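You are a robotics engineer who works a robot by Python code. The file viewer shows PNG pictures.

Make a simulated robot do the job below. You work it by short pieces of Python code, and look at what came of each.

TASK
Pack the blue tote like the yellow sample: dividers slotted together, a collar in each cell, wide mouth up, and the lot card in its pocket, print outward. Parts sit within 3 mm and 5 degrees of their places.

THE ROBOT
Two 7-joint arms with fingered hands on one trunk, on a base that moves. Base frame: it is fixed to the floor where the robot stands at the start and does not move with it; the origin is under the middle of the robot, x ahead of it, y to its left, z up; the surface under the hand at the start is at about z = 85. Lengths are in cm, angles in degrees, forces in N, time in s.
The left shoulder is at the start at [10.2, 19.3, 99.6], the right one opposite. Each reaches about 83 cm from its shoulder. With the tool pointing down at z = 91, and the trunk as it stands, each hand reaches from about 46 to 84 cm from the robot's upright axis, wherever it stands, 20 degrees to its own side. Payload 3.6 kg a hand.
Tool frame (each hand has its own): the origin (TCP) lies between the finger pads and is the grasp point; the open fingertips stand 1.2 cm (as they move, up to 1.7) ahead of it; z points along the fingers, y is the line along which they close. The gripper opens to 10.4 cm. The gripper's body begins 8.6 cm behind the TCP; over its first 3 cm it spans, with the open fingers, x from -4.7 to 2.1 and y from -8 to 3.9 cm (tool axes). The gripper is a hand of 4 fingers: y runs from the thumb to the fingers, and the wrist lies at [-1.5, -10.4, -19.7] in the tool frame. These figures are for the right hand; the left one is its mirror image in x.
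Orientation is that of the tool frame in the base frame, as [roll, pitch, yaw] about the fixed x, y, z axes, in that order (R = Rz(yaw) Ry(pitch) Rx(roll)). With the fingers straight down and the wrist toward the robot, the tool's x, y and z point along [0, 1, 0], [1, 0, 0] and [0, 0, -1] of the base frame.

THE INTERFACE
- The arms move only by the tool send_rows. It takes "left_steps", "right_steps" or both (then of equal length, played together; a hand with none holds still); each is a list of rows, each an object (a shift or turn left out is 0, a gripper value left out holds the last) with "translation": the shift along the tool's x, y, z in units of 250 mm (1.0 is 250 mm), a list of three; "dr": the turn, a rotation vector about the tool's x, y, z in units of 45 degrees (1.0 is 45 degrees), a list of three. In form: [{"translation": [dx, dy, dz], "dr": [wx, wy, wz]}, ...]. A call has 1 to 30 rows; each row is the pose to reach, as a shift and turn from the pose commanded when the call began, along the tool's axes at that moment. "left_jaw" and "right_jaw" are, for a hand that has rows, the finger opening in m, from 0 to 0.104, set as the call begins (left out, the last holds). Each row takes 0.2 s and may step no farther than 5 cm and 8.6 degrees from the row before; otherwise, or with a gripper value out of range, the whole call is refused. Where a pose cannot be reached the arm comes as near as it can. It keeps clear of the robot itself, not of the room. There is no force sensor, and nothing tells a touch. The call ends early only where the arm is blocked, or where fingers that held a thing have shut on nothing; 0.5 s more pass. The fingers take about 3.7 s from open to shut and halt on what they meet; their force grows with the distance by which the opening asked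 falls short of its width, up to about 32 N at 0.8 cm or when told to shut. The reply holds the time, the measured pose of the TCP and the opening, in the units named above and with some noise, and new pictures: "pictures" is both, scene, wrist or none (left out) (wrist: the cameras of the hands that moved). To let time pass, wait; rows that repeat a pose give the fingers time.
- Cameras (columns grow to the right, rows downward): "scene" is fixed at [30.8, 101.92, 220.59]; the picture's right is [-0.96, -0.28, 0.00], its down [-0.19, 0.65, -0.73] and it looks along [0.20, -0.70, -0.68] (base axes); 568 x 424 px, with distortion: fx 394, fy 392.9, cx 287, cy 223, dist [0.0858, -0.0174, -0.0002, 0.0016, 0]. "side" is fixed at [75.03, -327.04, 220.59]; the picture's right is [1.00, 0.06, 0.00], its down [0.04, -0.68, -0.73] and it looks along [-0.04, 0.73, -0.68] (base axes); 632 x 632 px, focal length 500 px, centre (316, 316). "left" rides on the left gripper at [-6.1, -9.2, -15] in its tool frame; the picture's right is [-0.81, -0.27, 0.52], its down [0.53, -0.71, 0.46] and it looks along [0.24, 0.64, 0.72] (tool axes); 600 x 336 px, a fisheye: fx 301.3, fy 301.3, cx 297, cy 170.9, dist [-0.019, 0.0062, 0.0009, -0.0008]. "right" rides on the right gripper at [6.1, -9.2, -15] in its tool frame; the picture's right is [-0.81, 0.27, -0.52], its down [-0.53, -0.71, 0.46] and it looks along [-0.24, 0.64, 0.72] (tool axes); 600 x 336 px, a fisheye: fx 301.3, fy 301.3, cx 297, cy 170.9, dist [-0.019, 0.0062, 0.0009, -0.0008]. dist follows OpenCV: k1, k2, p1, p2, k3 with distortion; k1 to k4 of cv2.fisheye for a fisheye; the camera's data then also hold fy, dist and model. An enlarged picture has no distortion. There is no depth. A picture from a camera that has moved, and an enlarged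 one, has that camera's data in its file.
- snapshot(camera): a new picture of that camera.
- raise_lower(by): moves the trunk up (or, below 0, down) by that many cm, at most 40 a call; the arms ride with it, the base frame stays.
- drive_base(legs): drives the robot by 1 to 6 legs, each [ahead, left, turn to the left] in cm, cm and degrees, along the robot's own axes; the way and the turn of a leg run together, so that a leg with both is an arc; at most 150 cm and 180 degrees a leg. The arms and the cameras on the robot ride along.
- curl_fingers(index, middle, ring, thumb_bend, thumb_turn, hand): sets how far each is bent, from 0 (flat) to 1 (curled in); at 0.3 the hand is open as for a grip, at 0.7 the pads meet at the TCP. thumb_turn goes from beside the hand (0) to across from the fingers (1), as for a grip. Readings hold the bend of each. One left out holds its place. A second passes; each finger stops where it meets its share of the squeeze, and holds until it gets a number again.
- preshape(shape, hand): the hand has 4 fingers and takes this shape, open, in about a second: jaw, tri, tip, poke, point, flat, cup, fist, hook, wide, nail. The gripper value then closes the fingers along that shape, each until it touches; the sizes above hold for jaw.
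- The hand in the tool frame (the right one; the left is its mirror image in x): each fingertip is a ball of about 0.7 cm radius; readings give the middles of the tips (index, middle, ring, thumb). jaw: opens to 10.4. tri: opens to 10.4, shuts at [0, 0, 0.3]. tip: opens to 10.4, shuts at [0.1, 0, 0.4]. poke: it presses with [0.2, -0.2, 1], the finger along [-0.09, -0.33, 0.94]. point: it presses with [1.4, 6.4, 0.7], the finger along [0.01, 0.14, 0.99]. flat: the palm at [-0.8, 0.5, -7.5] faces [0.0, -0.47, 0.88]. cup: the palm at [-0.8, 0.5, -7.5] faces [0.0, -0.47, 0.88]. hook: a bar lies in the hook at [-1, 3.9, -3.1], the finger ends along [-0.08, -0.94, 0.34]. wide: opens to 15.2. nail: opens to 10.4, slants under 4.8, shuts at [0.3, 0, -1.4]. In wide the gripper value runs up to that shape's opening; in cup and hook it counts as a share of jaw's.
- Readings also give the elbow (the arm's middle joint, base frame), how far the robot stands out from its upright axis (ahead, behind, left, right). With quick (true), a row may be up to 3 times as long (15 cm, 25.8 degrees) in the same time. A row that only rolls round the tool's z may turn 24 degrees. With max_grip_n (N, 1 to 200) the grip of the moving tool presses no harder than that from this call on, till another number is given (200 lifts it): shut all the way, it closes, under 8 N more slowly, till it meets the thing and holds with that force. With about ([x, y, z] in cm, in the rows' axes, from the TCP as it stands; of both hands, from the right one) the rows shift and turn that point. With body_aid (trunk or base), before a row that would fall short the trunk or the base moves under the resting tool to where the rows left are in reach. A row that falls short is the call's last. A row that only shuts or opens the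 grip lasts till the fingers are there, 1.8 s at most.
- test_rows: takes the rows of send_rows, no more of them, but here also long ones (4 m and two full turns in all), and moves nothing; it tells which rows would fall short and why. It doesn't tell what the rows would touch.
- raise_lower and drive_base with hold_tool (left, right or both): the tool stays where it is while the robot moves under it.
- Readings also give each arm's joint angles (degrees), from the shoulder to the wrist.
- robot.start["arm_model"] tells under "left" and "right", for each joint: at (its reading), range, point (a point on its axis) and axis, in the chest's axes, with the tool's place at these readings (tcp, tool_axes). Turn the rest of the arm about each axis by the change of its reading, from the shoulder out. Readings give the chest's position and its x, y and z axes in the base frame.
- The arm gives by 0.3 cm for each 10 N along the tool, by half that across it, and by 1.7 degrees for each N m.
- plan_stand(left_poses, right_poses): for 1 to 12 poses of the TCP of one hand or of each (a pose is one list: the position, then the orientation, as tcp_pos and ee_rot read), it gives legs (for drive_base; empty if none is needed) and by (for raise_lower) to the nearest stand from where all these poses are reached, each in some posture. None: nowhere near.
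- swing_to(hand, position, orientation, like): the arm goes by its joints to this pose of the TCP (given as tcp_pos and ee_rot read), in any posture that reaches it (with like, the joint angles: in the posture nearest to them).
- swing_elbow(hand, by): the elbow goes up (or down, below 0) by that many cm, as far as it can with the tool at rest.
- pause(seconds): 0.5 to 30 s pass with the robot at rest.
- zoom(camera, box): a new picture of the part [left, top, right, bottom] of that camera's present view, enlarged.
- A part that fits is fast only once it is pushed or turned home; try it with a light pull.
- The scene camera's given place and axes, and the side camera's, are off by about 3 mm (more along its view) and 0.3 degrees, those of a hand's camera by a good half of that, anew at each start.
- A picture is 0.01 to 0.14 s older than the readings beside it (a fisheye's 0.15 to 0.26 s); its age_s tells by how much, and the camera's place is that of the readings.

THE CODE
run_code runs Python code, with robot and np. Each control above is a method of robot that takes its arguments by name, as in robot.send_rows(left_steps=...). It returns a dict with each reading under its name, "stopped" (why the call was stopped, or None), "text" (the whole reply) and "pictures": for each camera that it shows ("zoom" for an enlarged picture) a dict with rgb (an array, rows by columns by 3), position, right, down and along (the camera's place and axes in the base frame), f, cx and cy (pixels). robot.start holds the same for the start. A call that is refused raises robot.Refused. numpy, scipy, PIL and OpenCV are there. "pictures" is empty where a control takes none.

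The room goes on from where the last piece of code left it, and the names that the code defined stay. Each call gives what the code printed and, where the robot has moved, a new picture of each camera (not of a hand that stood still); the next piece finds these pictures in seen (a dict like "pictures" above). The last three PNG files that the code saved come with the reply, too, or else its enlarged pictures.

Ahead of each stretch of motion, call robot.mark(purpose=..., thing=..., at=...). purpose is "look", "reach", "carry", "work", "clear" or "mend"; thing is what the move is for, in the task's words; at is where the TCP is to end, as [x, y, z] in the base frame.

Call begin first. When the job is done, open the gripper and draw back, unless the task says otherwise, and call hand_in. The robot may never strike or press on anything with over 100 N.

Request:
begin()

```text
The code runs in /workdir/runs/start0.
time: 0.0
left_tcp_pos: [42.91, 34.03, 113.74]
left_ee_rot: [-179.9, 0.0, 90.1]
left_opening: 10.38
left_shape: jaw
left_bend: [0.3, 0.3, 0.3, 0.3, 0.97]
left_fingertips: [[-0.6, 5.75, 0.26], [1.07, 5.91, 0.43], [2.87, 6.09, 0.02], [-0.07, -5.89, 0.2]]
left_joint angles: [165.0, 67.0, -64.4, 98.3, 93.9, -115.2, 32.2]
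left_elbow: [21.12, 46.85, 109.48]
right_tcp_pos: [49.69, -7.57, 116.0]
right_ee_rot: [179.9, 0.0, 90.0]
right_opening: 10.4
right_shape: jaw
right_bend: [0.3, 0.3, 0.3, 0.3, 0.97]
right_fingertips: [[0.56, 5.81, 0.31], [-1.01, 5.88, 0.4], [-2.73, 5.94, -0.05], [-0.04, -5.94, 0.27]]
right_joint angles: [161.5, 25.5, -63.0, 87.4, 85.2, -115.2, 60.1]
right_elbow: [34.07, -30.41, 117.17]
trunk travel left (down, up): [-22.4, 31.2]
robot x, y, heading: [0.2, -0.09, -0.2]
stands out: [57.2, 29.5, 53.9, 38.0]
chest position: [8.56, 0.0, 100.88]
chest axes: [[0.7866, 0.0, -0.6175], [0.0, 1.0, 0.0], [0.6175, 0.0, 0.7866]]
at 0 s; pictures: scene, right, left, side
```

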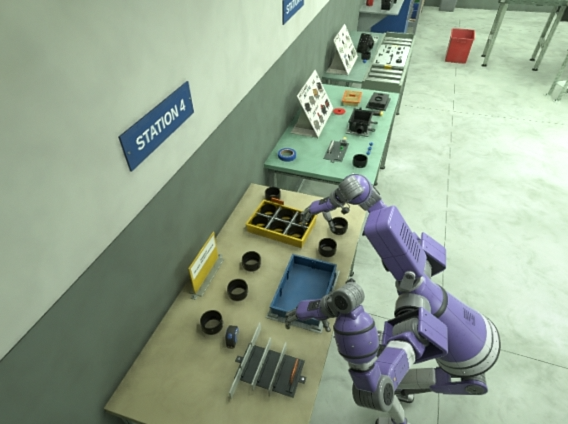

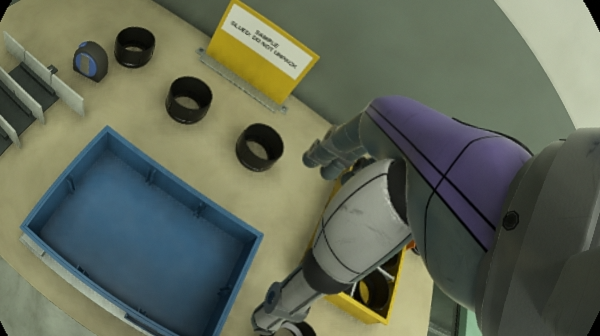

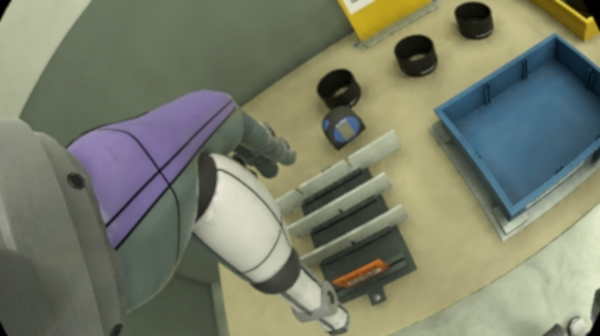

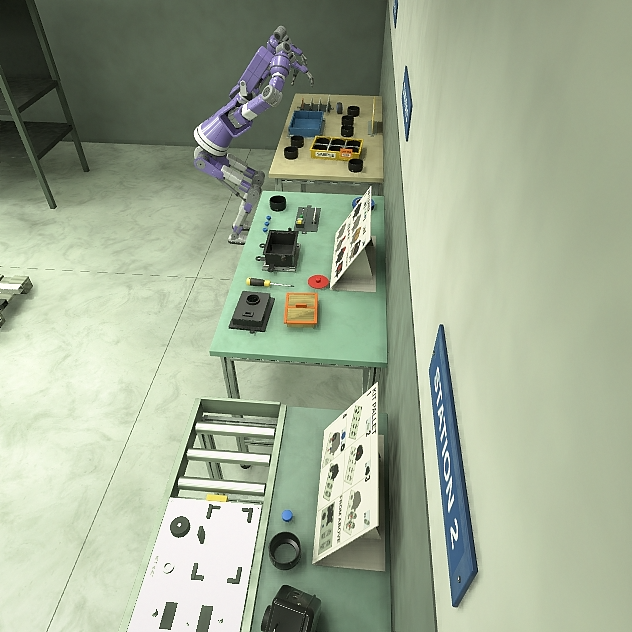

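```python
import numpy as np, cv2
from PIL import Image
print(robot.start.keys())
print(robot.start['arm_model'])
for k,v in robot.start['pictures'].items():
    print(k,{a:b for a,b in v.items() if a!='rgb'})
def Z(cam,box,name):
    r=robot.zoom(camera=cam,box=box)
    p=r['pictures']['zoom']
    Image.fromarray(p['rgb']).save(name+'.png')
    print(name,p['rgb'].shape,{a:b for a,b in p.items() if a!='rgb'})
    return p
z1=Z('scene',[235,175,355,265],'z1')
z2=Z('scene',[215,310,325,410],'z2')
z3=Z('scene',[255,240,355,340],'z3')
```

```text
dict_keys(['stopped', 'text', 'time', 'left_tcp_pos', 'left_ee_rot', 'left_opening', 'left_shape', 'left_bend', 'left_fingertips', 'left_joint angles', 'left_elbow', 'right_tcp_pos', 'right_ee_rot', 'right_opening', 'right_shape', 'right_bend', 'right_fingertips', 'right_joint angles', 'right_elbow', 'trunk travel left (down, up)', 'robot x, y, heading', 'stands out', 'chest position', 'chest axes', 'pictures', 'arm_model'])
{'left': {'at': [164.98, 66.98, -64.43, 98.31, 93.86, -115.17, 32.2], 'range': [[-66.0, 170.0], [-23.0, 147.0], [-147.0, 147.0], [2.0, 144.0], [-164.0, 164.0], [-115.0, 115.0], [-172.0, 172.0]], 'point': [[2.0, 12.46, 0.0], [2.0, 19.26, 0.0], [2.95, 27.88, 3.54], [4.57, 46.95, 14.45], [2.81, 45.01, 23.75], [-1.39, 35.57, 40.39], [3.93, 35.57, 38.98]], 'axis': [[0.0, -1.0, 0.0], [-0.9658, 0.0, 0.2592], [-0.1013, -0.9204, -0.3777], [0.9742, -0.1688, 0.1499], [0.2143, 0.4821, -0.8495], [-0.1365, -0.8464, -0.5148], [-0.9665, -0.0002, 0.2567]], 'slides': [False, False, False, False, False, False, False], 'tcp': [19.0, 34.07, 31.32], 'tool_axes': [[-0.0003, 1.0, -0.0003], [0.7867, 0.0004, 0.6174], [0.6174, -0.0001, -0.7867]]}, 'right': {'at': [161.48, 25.52, -63.04, 87.41, 85.15, -115.17, 60.06], 'range': [[-66.0, 170.0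], [-23.0, 147.0], [-147.0, 147.0], [2.0, 144.0], [-164.0, 164.0], [-115.0, 115.0], [-172.0, 172.0]], 'point': [[2.0, -12.46, 0.0], [2.0, -19.26, 0.0], [4.68, -23.29, 8.01], [10.05, -30.36, 28.18], [8.21, -24.49, 35.64], [2.44, -9.13, 46.34], [7.75, -9.13, 44.92]], 'axis': [[0.0, -1.0, 0.0], [0.9482, 0.0, -0.3176], [0.2867, -0.4308, 0.8557], [-0.9072, -0.4091, 0.098], [-0.2946, 0.7842, 0.5462], [0.2225, -0.4995, 0.8372], [0.9664, -0.0003, -0.257]], 'slides': [False, False, False, False, False, False, False], 'tcp': [22.83, -7.64, 37.26], 'tool_axes': [[0.0004, 1.0, 0.0004], [0.7869, -0.0006, 0.6171], [0.6171, 0.0001, -0.7869]]}}
scene {'position': array([ 30.8 , 101.92, 220.59]), 'right': array([-0.9603, -0.279 ,  0.    ]), 'down': array([-0.1902,  0.6547, -0.7316]), 'along': array([ 0.2041, -0.7025, -0.6818]), 'f': 394.0, 'cx': 287.0, 'cy': 223.0, 'fy': 392.9, 'dist': array([ 0.0858, -0.0174, -0.0002,  0.0016,  0.    ]), 'model': 'radial', 'age_s': 0.063}
right {'position': array([ 40.51,  -1.59, 131.23]), 'right': array([ 0.2742, -0.8107,  0.5172]), 'down': array([-0.7137, -0.532 , -0.4556]), 'along': array([ 0.6446, -0.2441, -0.7245]), 'f': 301.3, 'cx': 297.0, 'cy': 170.9, 'fy': 301.3, 'dist': array([-0.019 ,  0.0062,  0.0009, -0.0008]), 'model': 'fisheye', 'age_s': 0.172}
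left {'position': array([ 33.82,  27.91, 128.74]), 'right': array([-0.2736, -0.8109, -0.5172]), 'down': array([-0.7129,  0.532 , -0.457 ]), 'along': array([ 0.6457,  0.2437, -0.7236]), 'f': 301.3, 'cx': 297.0, 'cy': 170.9, 'fy': 301.3, 'dist': array([-0.019 ,  0.0062,  0.0009, -0.0008]), 'model': 'fisheye', 'age_s': 0.225}
side {'position': array([  75.03, -327.04,  220.59]), 'right': array([0.9984, 0.056 , 0.    ]), 'down': array([ 0.0381, -0.6791, -0.7331]), 'along': array([-0.0411,  0.7319, -0.6802]), 'f': 499.9, 'cx': 316.0, 'cy': 316.0, 'age_s': 0.077}
z1 (421, 568, 3) {'position': array([ 30.8 , 101.92, 220.59]), 'right': array([-0.9603, -0.279 ,  0.    ]), 'down': array([-0.1902,  0.6547, -0.7316]), 'along': array([ 0.2041, -0.7025, -0.6818]), 'f': 1841.3, 'cx': 247.0, 'cy': 224.5, 'age_s': 0.063}
z2 (421, 568, 3) {'position': array([ 30.8 , 101.92, 220.59]), 'right': array([-0.9603, -0.279 ,  0.    ]), 'down': array([-0.1902,  0.6547, -0.7316]), 'along': array([ 0.2041, -0.7025, -0.6818]), 'f': 1701.6, 'cx': 357.0, 'cy': -374.6, 'age_s': 0.063}
z3 (421, 568, 3) {'position': array([ 30.8 , 101.92, 220.59]), 'right': array([-0.9603, -0.279 ,  0.    ]), 'down': array([-0.1902,  0.6547, -0.7316]), 'along': array([ 0.2041, -0.7025, -0.6818]), 'f': 1667.5, 'cx': 208.3, 'cy': -71.9, 'age_s': 0.063}
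at 0 s; pictures: z1.png, z2.png, z3.png
```

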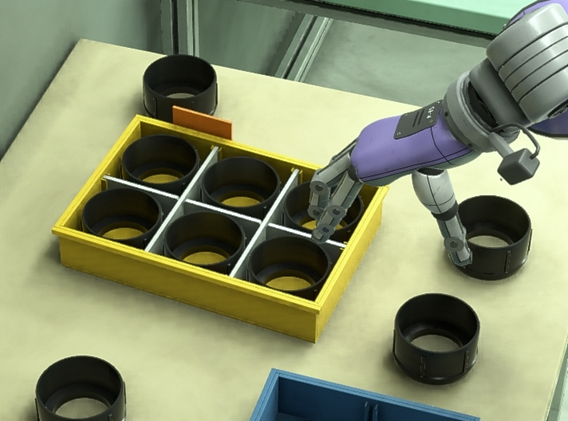

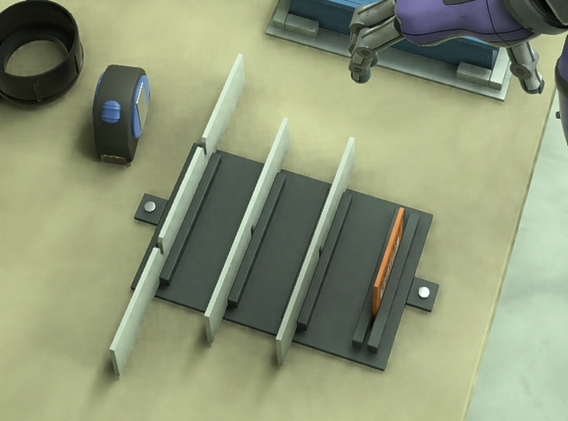

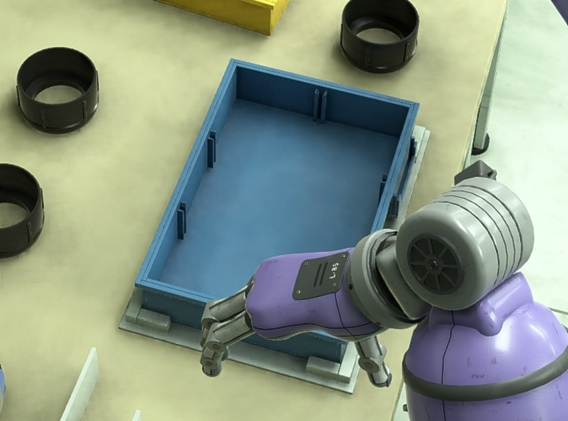

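```python
z4=Z('side',[275,85,385,185],'z4')
z5=Z('left',[270,120,430,320],'z5')
z6=Z('right',[10,120,280,336],'z6')
```

```text
z4 (632, 632, 3) {'position': array([  75.03, -327.04,  220.59]), 'right': array([0.9984, 0.056 , 0.    ]), 'down': array([ 0.0381, -0.6791, -0.7331]), 'along': array([-0.0411,  0.7319, -0.6802]), 'f': 2872.4, 'cx': 235.6, 'cy': 1355.9, 'age_s': 0.077}
z5 (600, 600, 3) {'position': array([ 33.82,  27.91, 128.74]), 'right': array([-0.2736, -0.8109, -0.5172]), 'down': array([-0.7129,  0.532 , -0.457 ]), 'along': array([ 0.6457,  0.2437, -0.7236]), 'f': 776.8, 'cx': 134.3, 'cy': 142.4, 'age_s': 0.225}
z6 (600, 600, 3) {'position': array([ 40.51,  -1.59, 131.23]), 'right': array([ 0.2742, -0.8107,  0.5172]), 'down': array([-0.7137, -0.532 , -0.4556]), 'along': array([ 0.6446, -0.2441, -0.7245]), 'f': 350.9, 'cx': 619.9, 'cy': 167.1, 'age_s': 0.172}
at 0 s; pictures: z4.png, z5.png, z6.png
```

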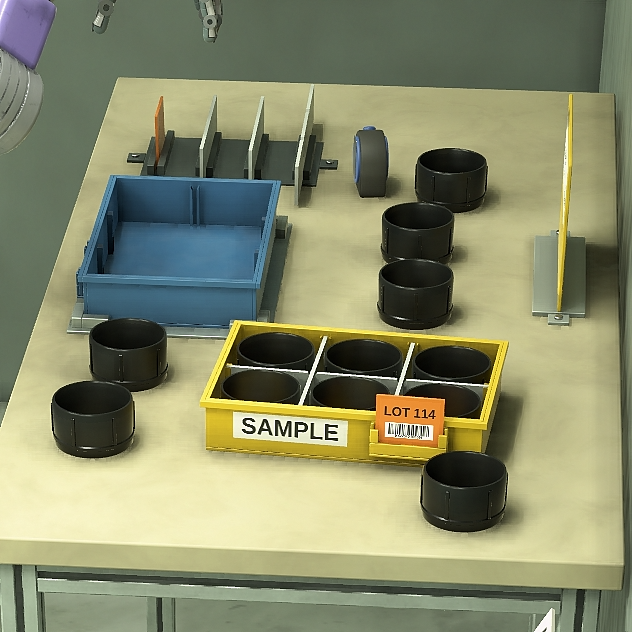

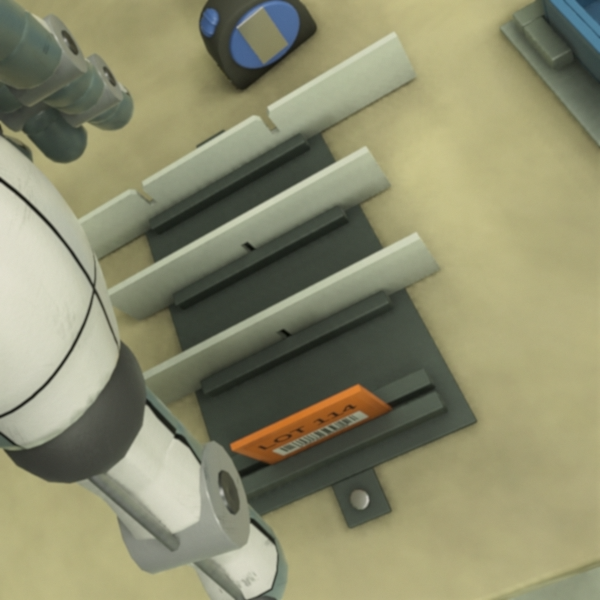

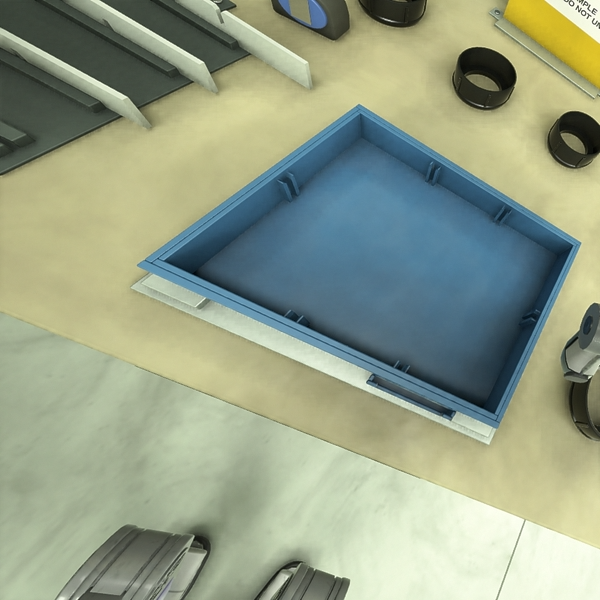

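```python
def ray(p,u,v):
    if p.get('model')=='fisheye':
        K=np.array([[p['f'],0,p['cx']],[0,p['fy'],p['cy']],[0,0,1]])
        x,y=cv2.fisheye.undistortPoints(np.array([[[u,v]]],float),K,np.array(p['dist'],float))[0,0]
    elif p.get('model')=='radial':
        K=np.array([[p['f'],0,p['cx']],[0,p['fy'],p['cy']],[0,0,1]])
        x,y=cv2.undistortPoints(np.array([[[u,v]]],float),K,np.array(p['dist'],float))[0,0]
    else:
        x=(u-p['cx'])/p['f']; y=(v-p['cy'])/p.get('fy',p['f'])
    d=x*np.array(p['right'])+y*np.array(p['down'])+np.array(p['along'])
    return np.array(p['position'],float),d/np.linalg.norm(d)
def onz(p,u,v,z):
    o,d=ray(p,u,v); return o+d*(z-o[2])/d[2]
def proj(p,X):
    X=np.atleast_2d(np.array(X,float))-p['position']
    c=np.stack([X@p['right'],X@p['down'],X@p['along']],1)
    if p.get('model')=='fisheye':
        K=np.array([[p['f'],0,p['cx']],[0,p['fy'],p['cy']],[0,0,1]])
        return cv2.fisheye.projectPoints(c[None],np.zeros(3),np.zeros(3),K,np.array(p['dist'],float))[0][0]
    if p.get('model')=='radial':
        K=np.array([[p['f'],0,p['cx']],[0,p['fy'],p['cy']],[0,0,1]])
        return cv2.projectPoints(c,np.zeros(3),np.zeros(3),K,np.array(p['dist'],float))[0][:,0]
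    return np.stack([p['cx']+p['f']*c[:,0]/c[:,2],p['cy']+p.get('fy',p['f'])*c[:,1]/c[:,2]],1)
def tri(*obs):
    A=np.zeros((3,3));b=np.zeros(3);rs=[]
    for p,u,v in obs:
        o,d=ray(p,u,v);M=np.eye(3)-np.outer(d,d);A+=M;b+=M@o;rs.append((o,M))
    X=np.linalg.solve(A,b)
    return np.round(X,2),[round(float(np.linalg.norm(M@(X-o))),2) for o,M in rs]
def Z(cam,box,name,up=1):
    r=robot.zoom(camera=cam,box=box)
    p=r['pictures']['zoom']
    im=Image.fromarray(p['rgb'])
    if up!=1:
        im=im.resize((im.width*up,im.height*up),Image.BICUBIC)
        p=dict(p); p['rgb']=np.array(im); p['f']*=up; p['cx']=(p['cx'])*up; p['cy']=(p['cy'])*up
    im.save(name+'.png')
    return p
np.set_printoptions(precision=2,suppress=True)
a1=Z('scene',[240,180,330,247],'a1',2)
a2=Z('scene',[185,245,285,340],'a2',2)
a3=Z('side',[275,85,380,190],'a3',2)
```

```text
at 0 s; pictures: a1.png, a2.png, a3.png
```

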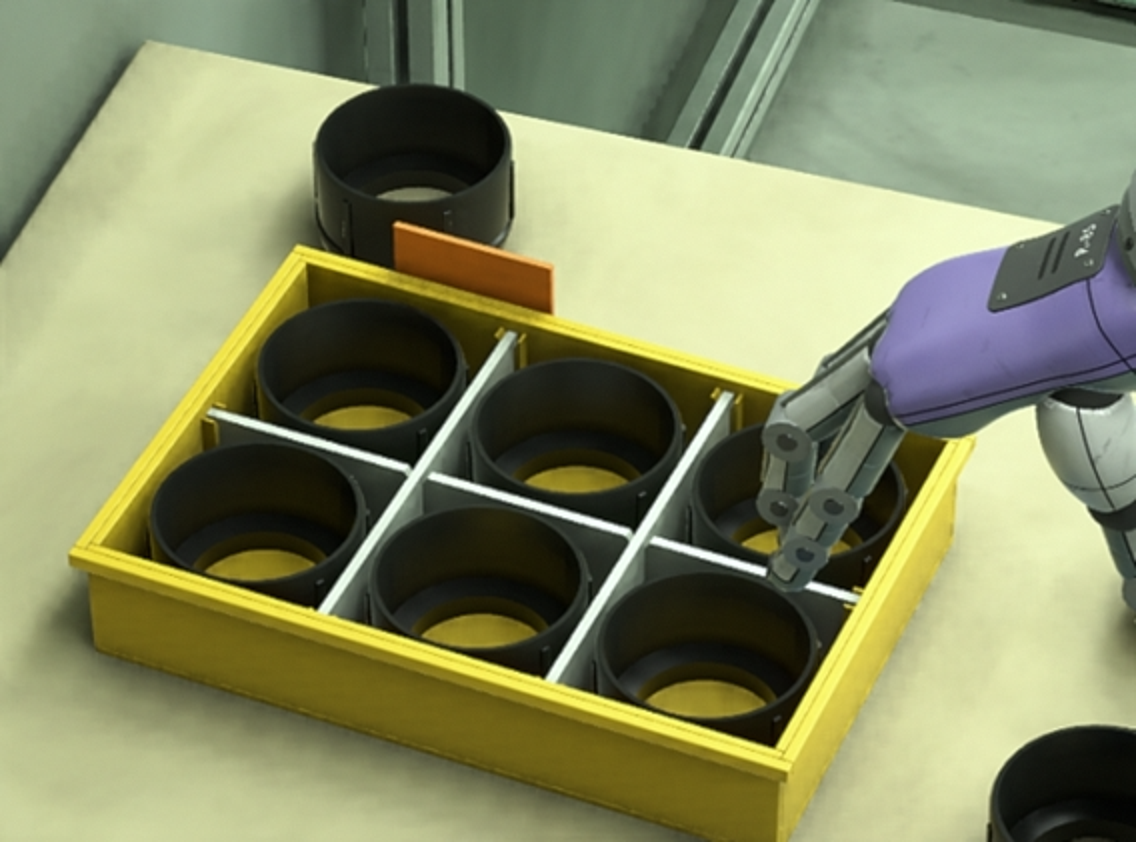

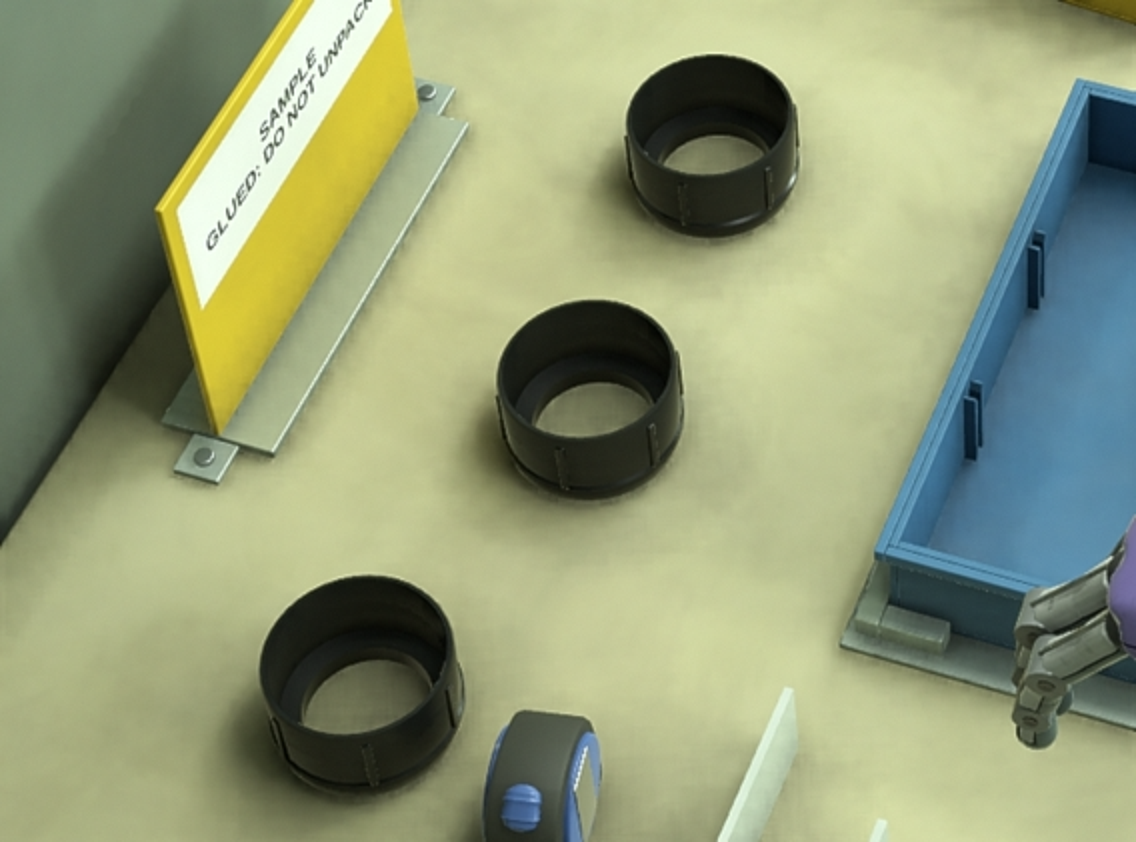

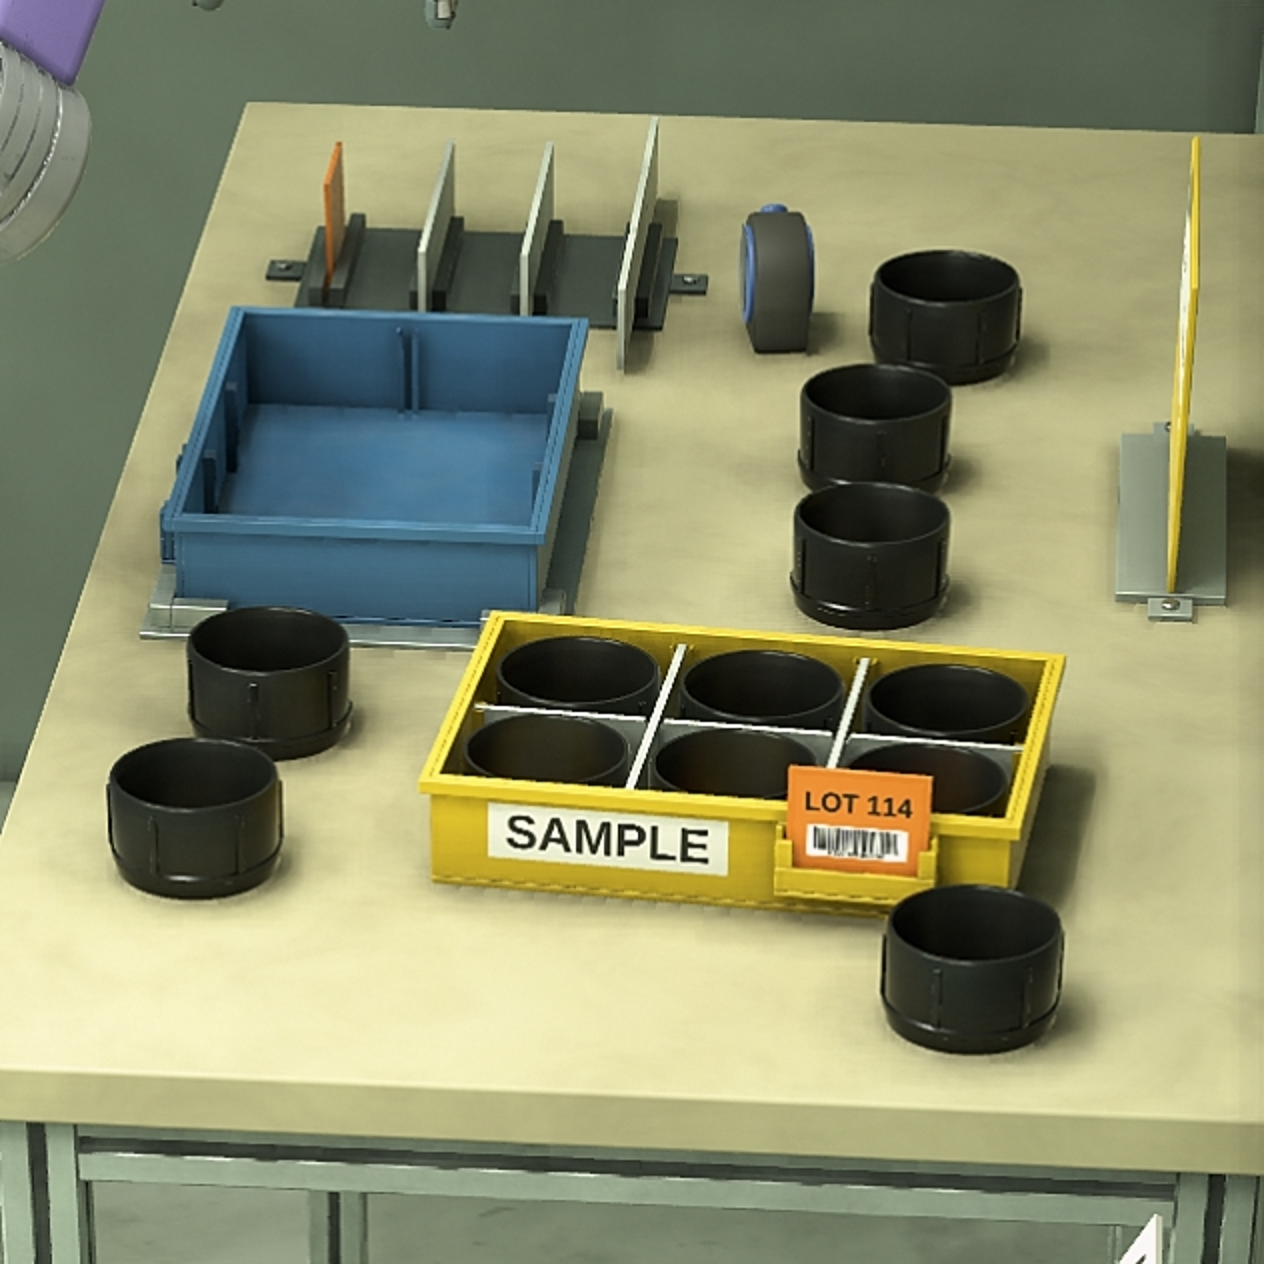

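```python
b1=Z('right',[15,120,270,336],'b1',2)
b2=Z('left',[425,25,600,245],'b2',2)
b3=Z('scene',[255,248,350,335],'b3',2)
```

```text
at 0 s; pictures: b1.png, b2.png, b3.png
```

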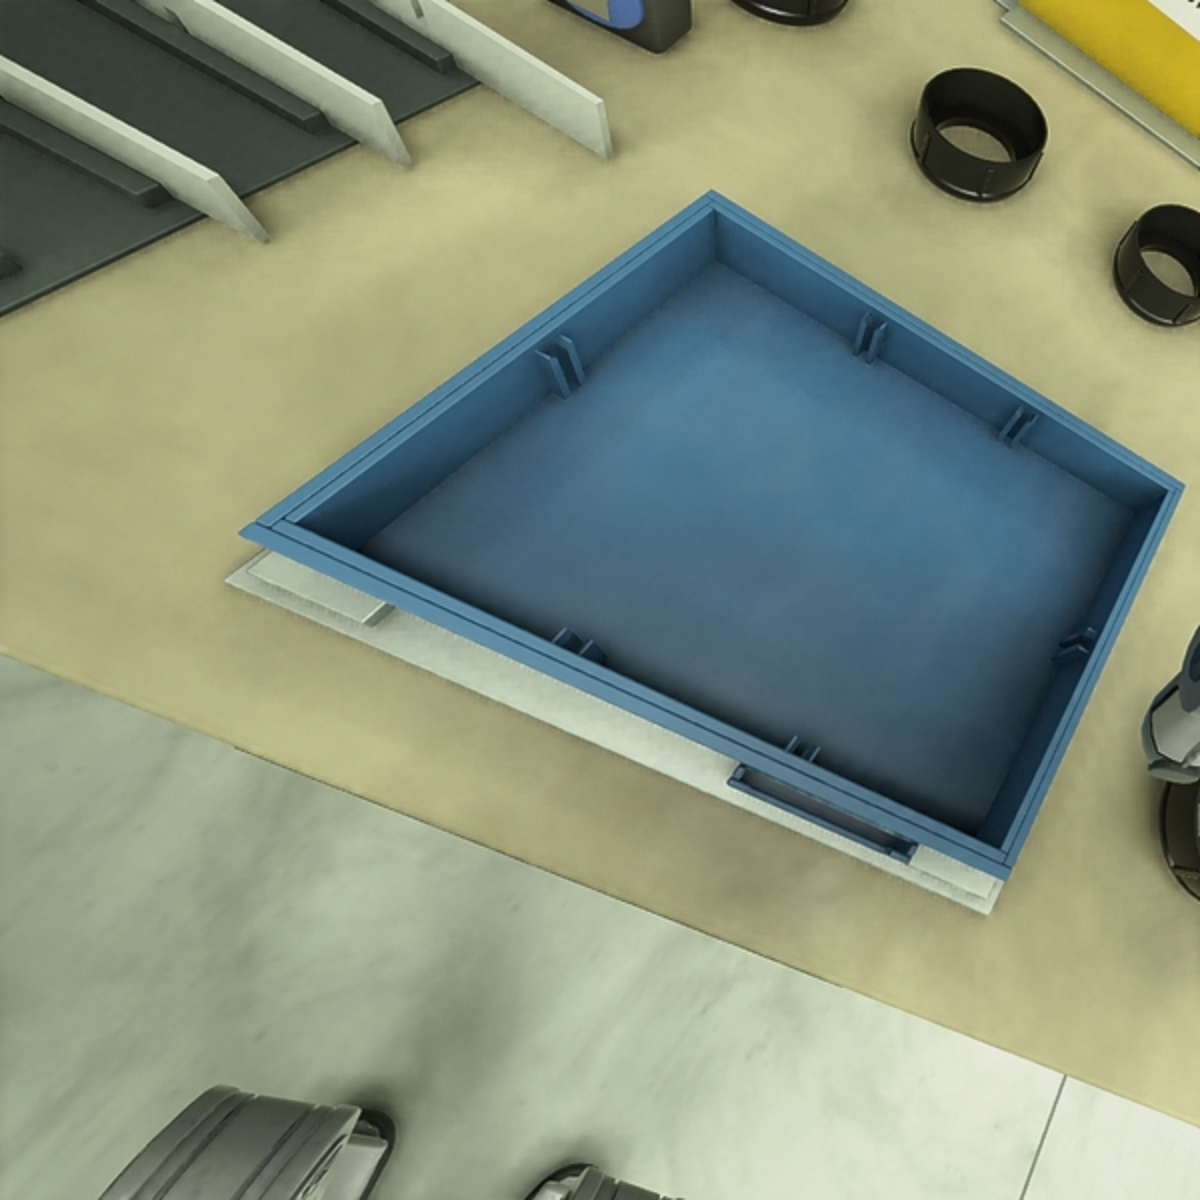

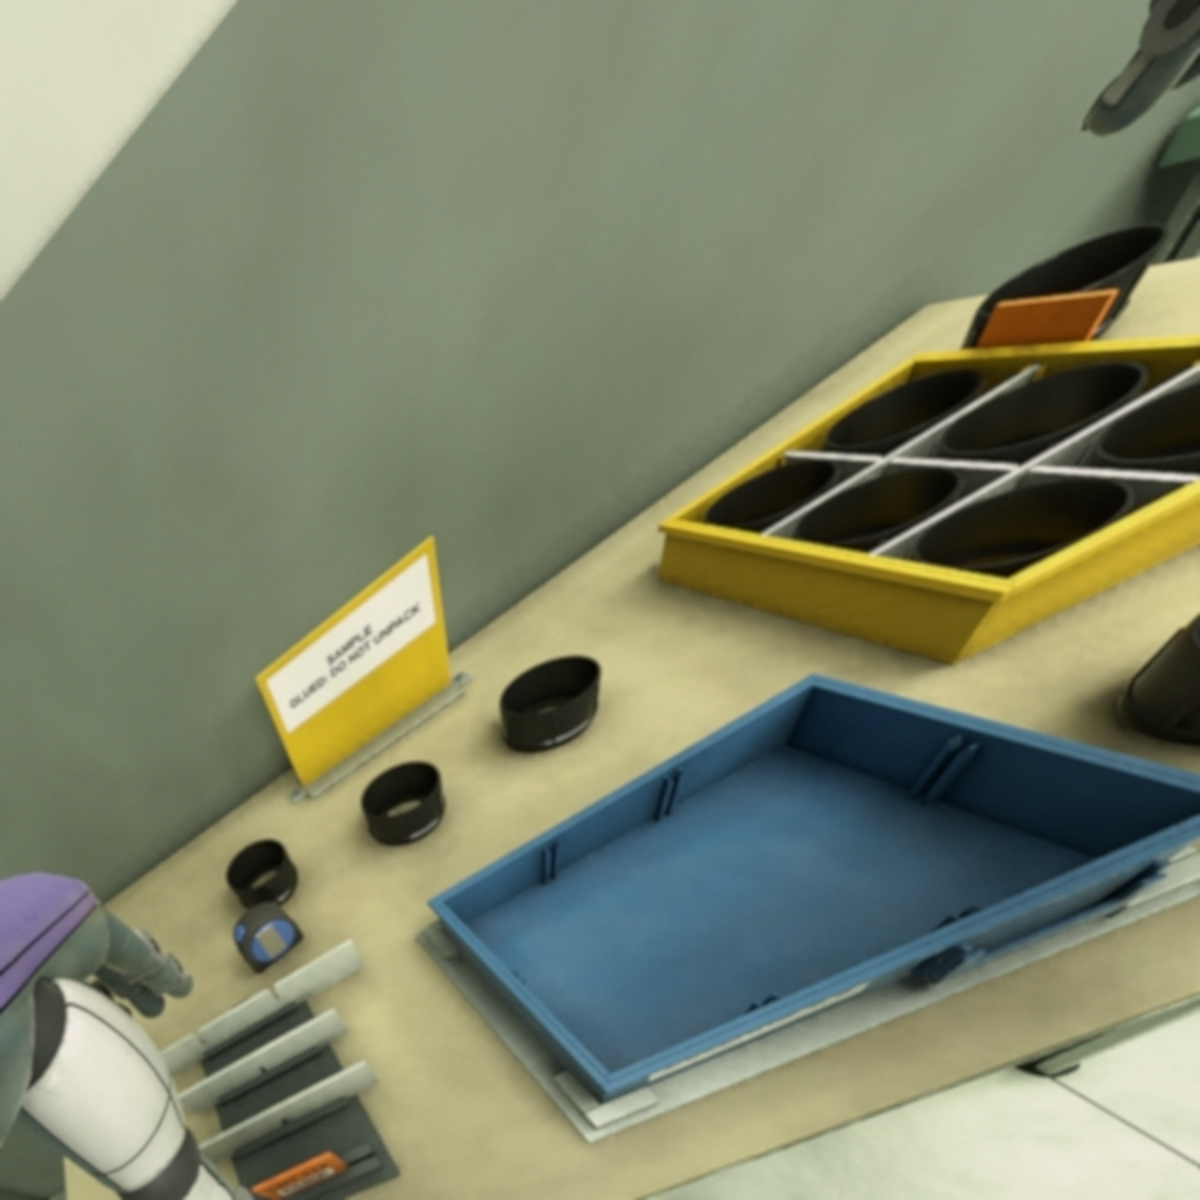

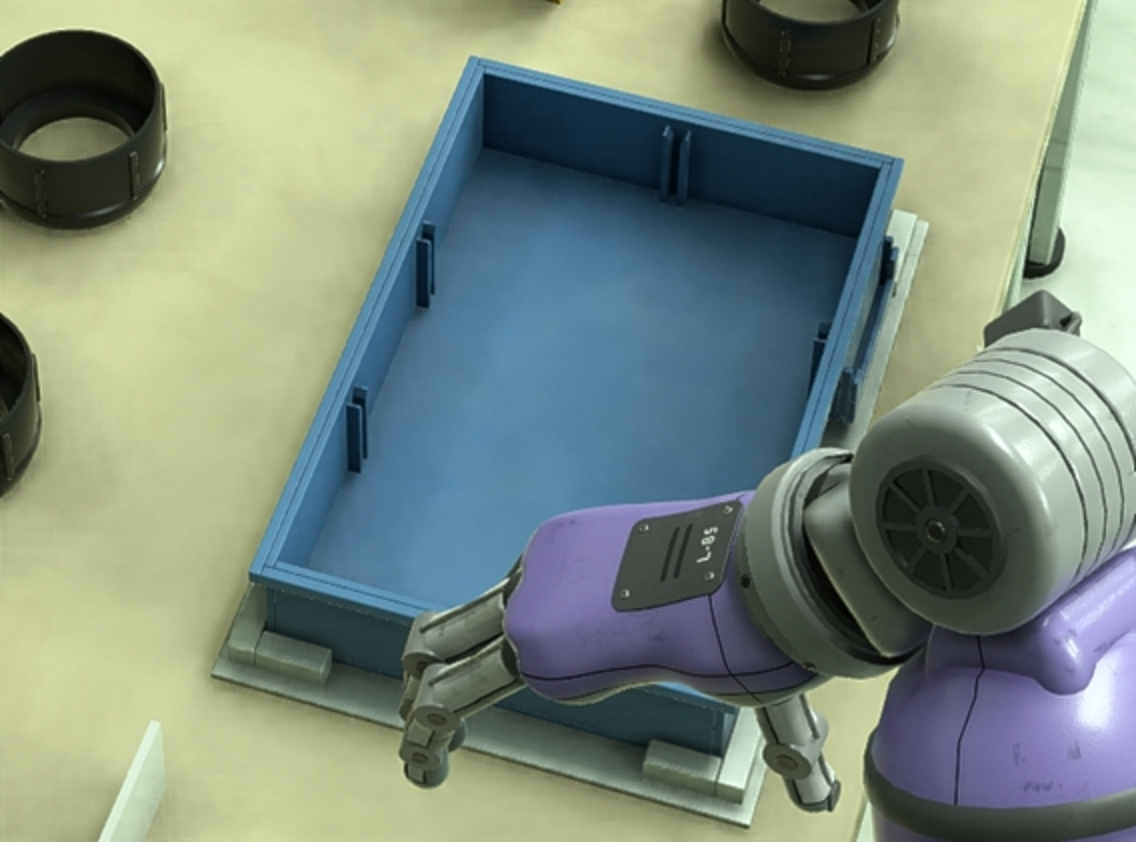

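```python
c1=Z('right',[0,20,110,160],'c1',2)
c2=Z('left',[270,125,425,310],'c2',2)
c3=Z('scene',[220,318,315,405],'c3',2)
```

```text
at 0 s; pictures: c1.png, c2.png, c3.png
```

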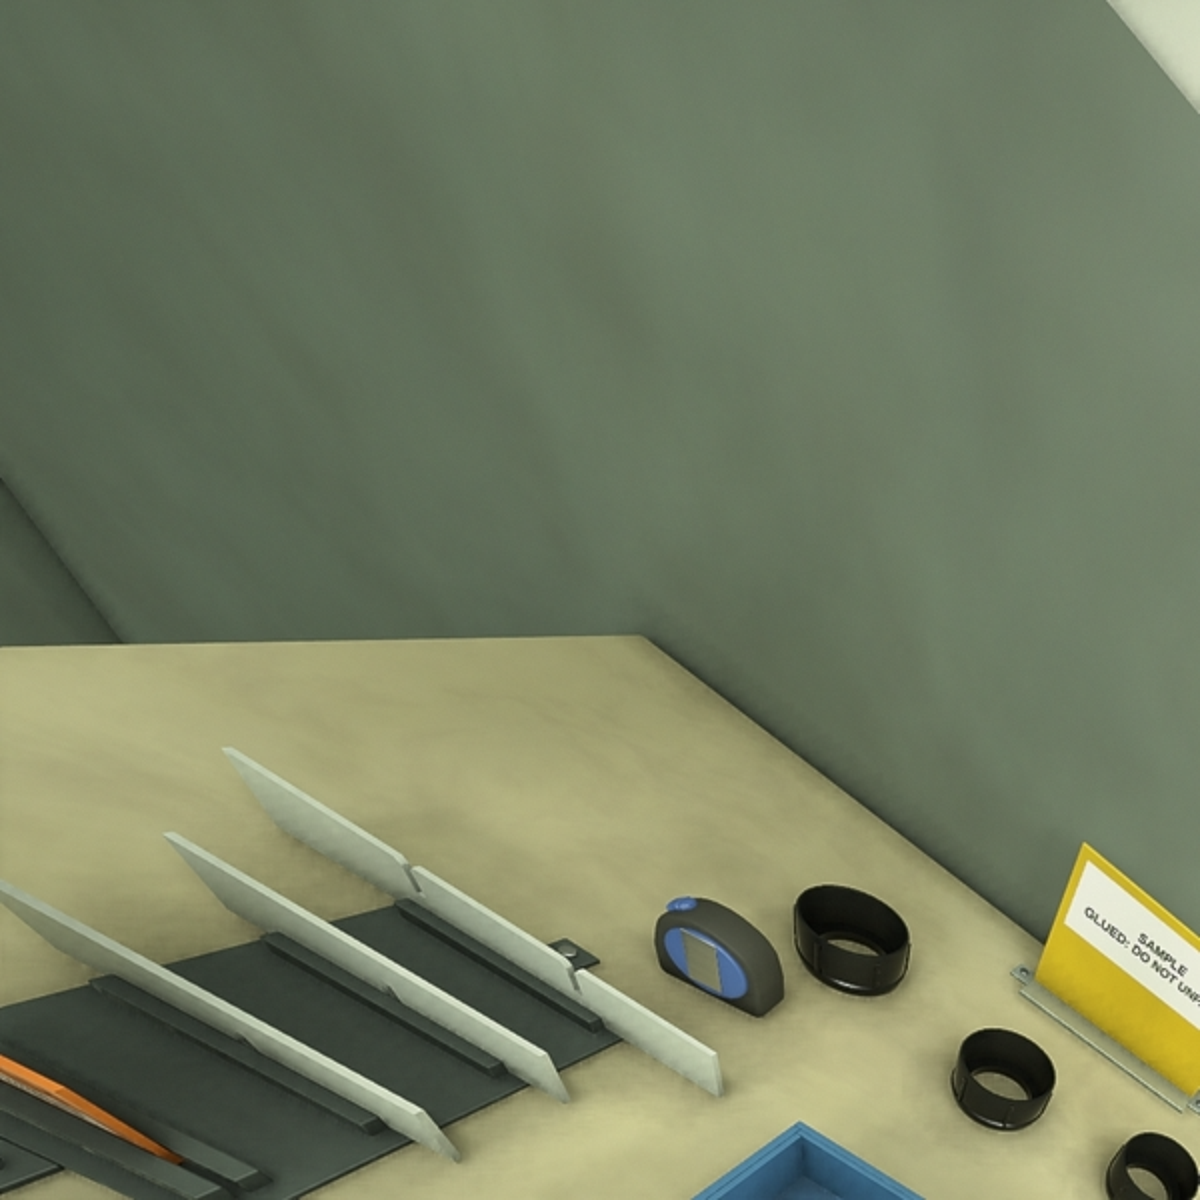

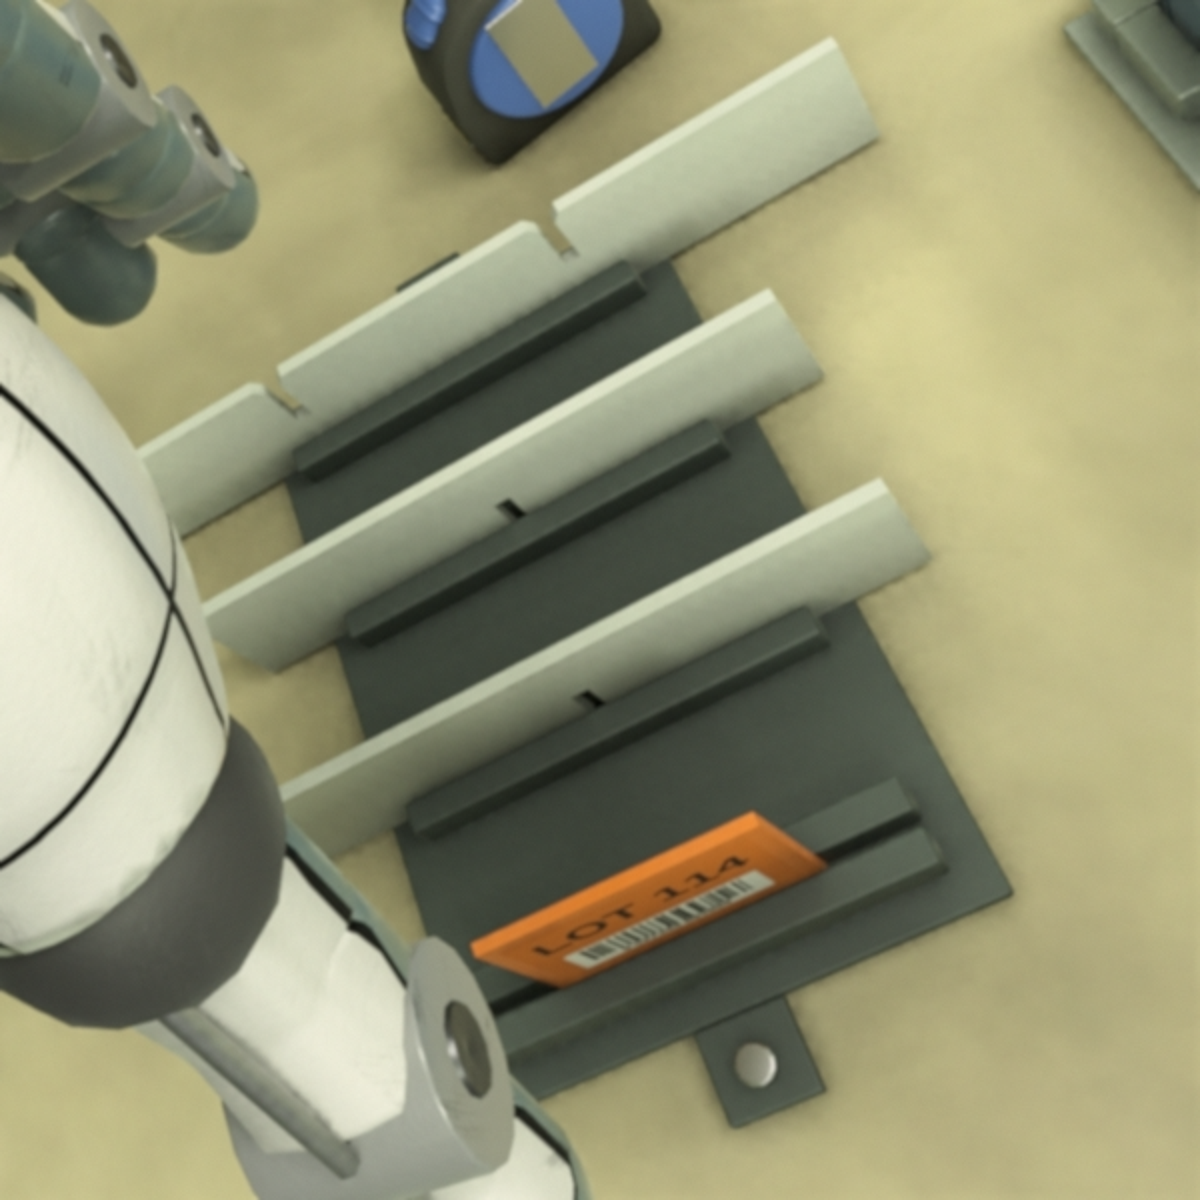

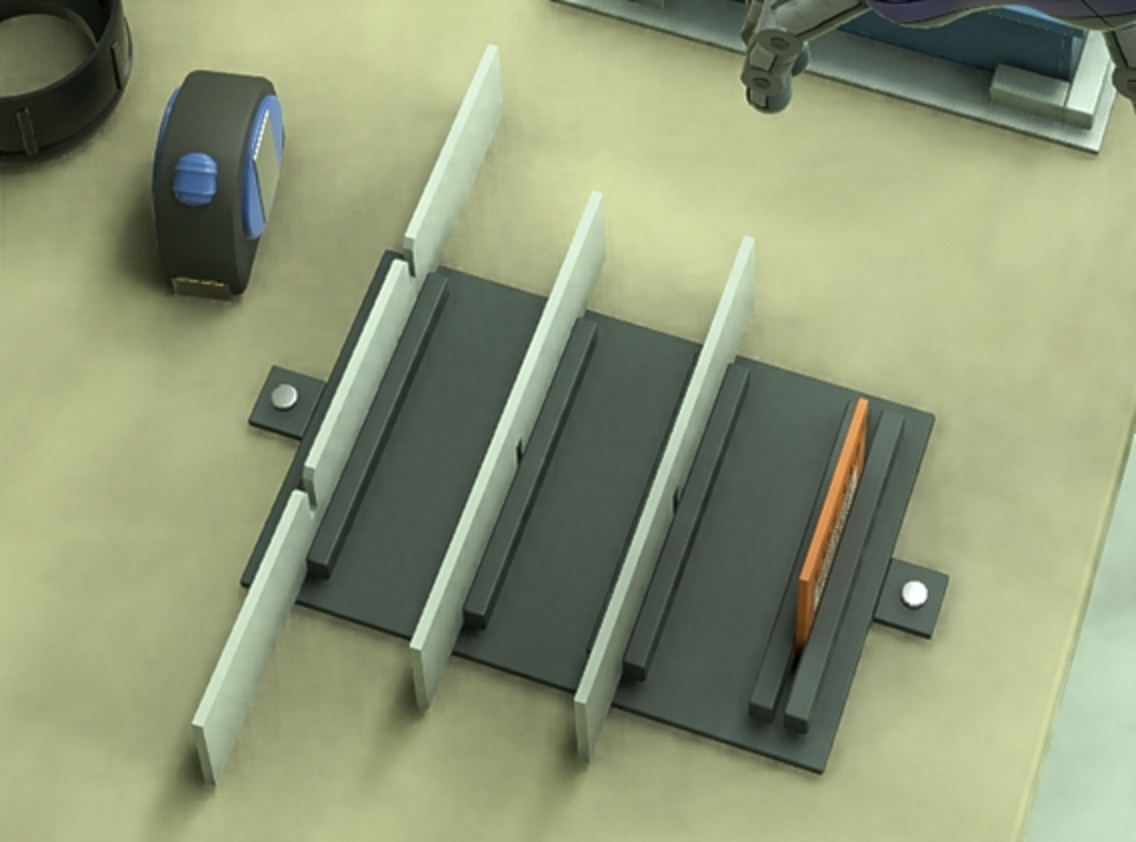

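```python
from scipy.optimize import least_squares
from scipy.spatial.transform import Rotation as Rot
camof={'a1':'scene','a2':'scene','a3':'side','b1':'right','b2':'left','b3':'scene','c1':'right','c2':'left','c3':'scene'}
OBS={
'FL':[('b1',712,189),('b2',429,903),('b3',249,573),('a3',588,319),('c1',800,1121)],
'FR':[('b1',1185,486),('b2',812,674),('b3',470,56),('a3',544,533)],
'NR':[('b1',1008,881),('b3',904,159),('a3',162,520)],
'NL':[('b1',238,533),('b2',606,1093),('a3',231,307)],
'L-':[('c1',714,1052),('c2',832,41),('c3',492,46),('a3',622,286),('b1',599,99)],
'L+':[('c1',228,748),('c3',197,724),('a3',655,118)],
'S1-':[('c1',542,1052),('c2',770,294),('c3',597,193),('a3',524,254)],
'S1+':[('c1',169,833),('c3',416,649),('a3',550,143)],
'S2-':[('c1',418,1111),('c2',881,484),('c3',749,238),('a3',421,250)],
'S2+':[('c3',580,700),('a3',451,141)],
'C-':[('c2',755,816),('c3',864,400),('a3',327,181),('c1',60,1090)],
'C+':[('c2',474,949),('c3',804,581),('a3',339,142)],
'boltN':[('c2',756,1064),('c3',915,593),('a3',286,266)],
'boltF':[('c3',284,396),('a3',689,280),('c1',569,949)],
'pNL':[('b1',224,581),('b2',591,1141),('b3',749,824),('c3',1097,150)],
'pFL':[('b3',211,675),('c2',1066,30),('b2',417,937),('a3',612,410)],
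'pNR':[('b1',989,914),('b3',928,222),('a3',140,633)],
}
for k,o in OBS.items():
    print(k,tri(*[(globals()[n],u,v) for n,u,v in o]))
def corr(p,c):
    # c: translation (camera axes, cm), rotvec (camera axes, deg)
    q=dict(p);M=np.stack([p['right'],p['down'],p['along']],1)
    q['position']=np.array(p['position'])+M@c[:3]
    M2=M@Rot.from_rotvec(np.radians(c[3:])).as_matrix()
    q['right'],q['down'],q['along']=M2.T
    return q
cams=['scene','side','left','right'];keys=list(OBS)
def res(x):
    C={c:x[6*i:6*i+6] for i,c in enumerate(cams)};P=x[24:].reshape(-1,3);r=[]
    for c in cams:
        s=(0.3,0.3) if c in('scene','side') else (0.17,0.17)
        r+=list(C[c][:3]/s[0]/np.array([1,1,1.6]))+list(C[c][3:]/s[1])
    for k,X in zip(keys,P):
        for n,u,v in OBS[k]:
            r+=list((proj(corr(globals()[n],C[camof[n]]),X)[0]-[u,v])/1.5)
    return np.array(r)
x0=np.r_[np.zeros(24),np.concatenate([tri(*[(globals()[n],u,v) for n,u,v in OBS[k]])[0] for k in keys])]
s=least_squares(res,x0,loss='soft_l1')
CC={c:s.x[6*i:6*i+6] for i,c in enumerate(cams)};PT=dict(zip(keys,s.x[24:].reshape(-1,3)))
print(CC);[print(k,v) for k,v in PT.items()];print(np.abs(s.fun[24:]).max()*1.5,s.fun[24:].std()*1.5)
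```

```text
FL (array([62.18, 16.19, 91.34]), [0.45, 0.23, 0.78, 1.09, 0.46])
FR (array([ 61.  , -13.38,  91.37]), [0.47, 0.13, 0.9, 0.91])
NR (array([ 40.78, -12.82,  91.16]), [0.45, 0.83, 1.02])
NL (array([41.64, 16.85, 91.45]), [0.58, 0.26, 0.81])
L- (array([63.85, 23.36, 90.57]), [0.48, 0.15, 0.74, 1.12, 0.44])
L+ (array([64.69, 51.31, 90.45]), [0.71, 0.51, 1.07])
S1- (array([57.92, 28.39, 90.49]), [0.56, 0.25, 0.67, 1.07])
S1+ (array([58.52, 46.84, 90.38]), [0.7, 0.49, 1.07])
S2- (array([51.94, 28.61, 90.44]), [0.51, 0.26, 0.66, 1.1])
S2+ (array([52.23, 47.18, 90.34]), [0.79, 0.79])
C- (array([46.01, 34.49, 92.04]), [0.31, 0.63, 1.08, 0.44])
C+ (array([46.1 , 41.5 , 91.96]), [0.45, 0.71, 0.98])
boltN (array([42.97, 38.08, 85.91]), [0.36, 0.64, 0.88])
boltF (array([67.38, 37.27, 86.06]), [0.57, 1.15, 0.79])
pNL (array([41.09, 18.51, 85.09]), [0.2, 0.44, 0.2, 0.23])
pFL (array([63.27, 17.77, 85.74]), [0.9, 0.25, 0.35, 0.81])
pNR (array([ 39.48, -14.22,  85.6 ]), [0.41, 0.79, 0.98])
{'scene': array([ 0.04, -0.26, -0.04,  0.17,  0.22,  0.17]), 'side': array([ 0.01,  0.05,  0.03, -0.01,  0.16,  0.1 ]), 'left': array([ 0.03, -0.04, -0.03,  0.09, -0.02, -0.16]), 'right': array([-0.13, -0.02,  0.  , -0.1 ,  0.  , -0.26])}
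FL [62.32 15.96 91.4 ]
FR [ 61.24 -13.77  91.4 ]
NR [ 40.97 -13.12  91.37]
NL [42.06 16.78 91.34]
L- [63.96 23.12 90.58]
L+ [64.97 50.79 90.48]
S1- [58.13 28.07 90.55]
S1+ [58.79 46.32 90.44]
S2- [52.16 28.29 90.53]
S2+ [52.86 46.44 90.39]
C- [46.24 34.14 92.12]
C+ [46.5  41.11 92.04]
boltN [43.32 37.7  86.09]
boltF [67.63 36.76 86.08]
pNL [40.84 18.25 85.91]
pFL [63.67 17.42 85.72]
pNR [ 39.67 -14.54  85.83]
2.4455478292913995 0.6932853697740792
at 0 s; pictures: none, as the robot has not moved
```

```python
def ZP(cam,X,half,name,up=2,base=None):
    b=base if base is not None else robot.snapshot(camera=cam)['pictures'][cam]
    u,v=proj(b,X)[0]
    H,W=b['rgb'].shape[:2]
    hv=half*(421/568) if cam=='scene' else half
    box=[max(0,u-half),max(0,v-hv),min(W,u+half),min(H,v+hv)]
    p=Z(cam,[float(round(x)) for x in box],name,up); camof[name]=cam; globals()[name]=p
    return p
ZP('right',[41,-7,89],42,'d1')
ZP('right',[52,15.5,88.5],25,'d2')
ZP('right',[51,-12.5,88.5],25,'d3')
print(d1['f'],d2['f'],d3['f'])
```

```text
2824.4 3548.2 4476.4
at 0 s; pictures: d1.png, d2.png, d3.png
```

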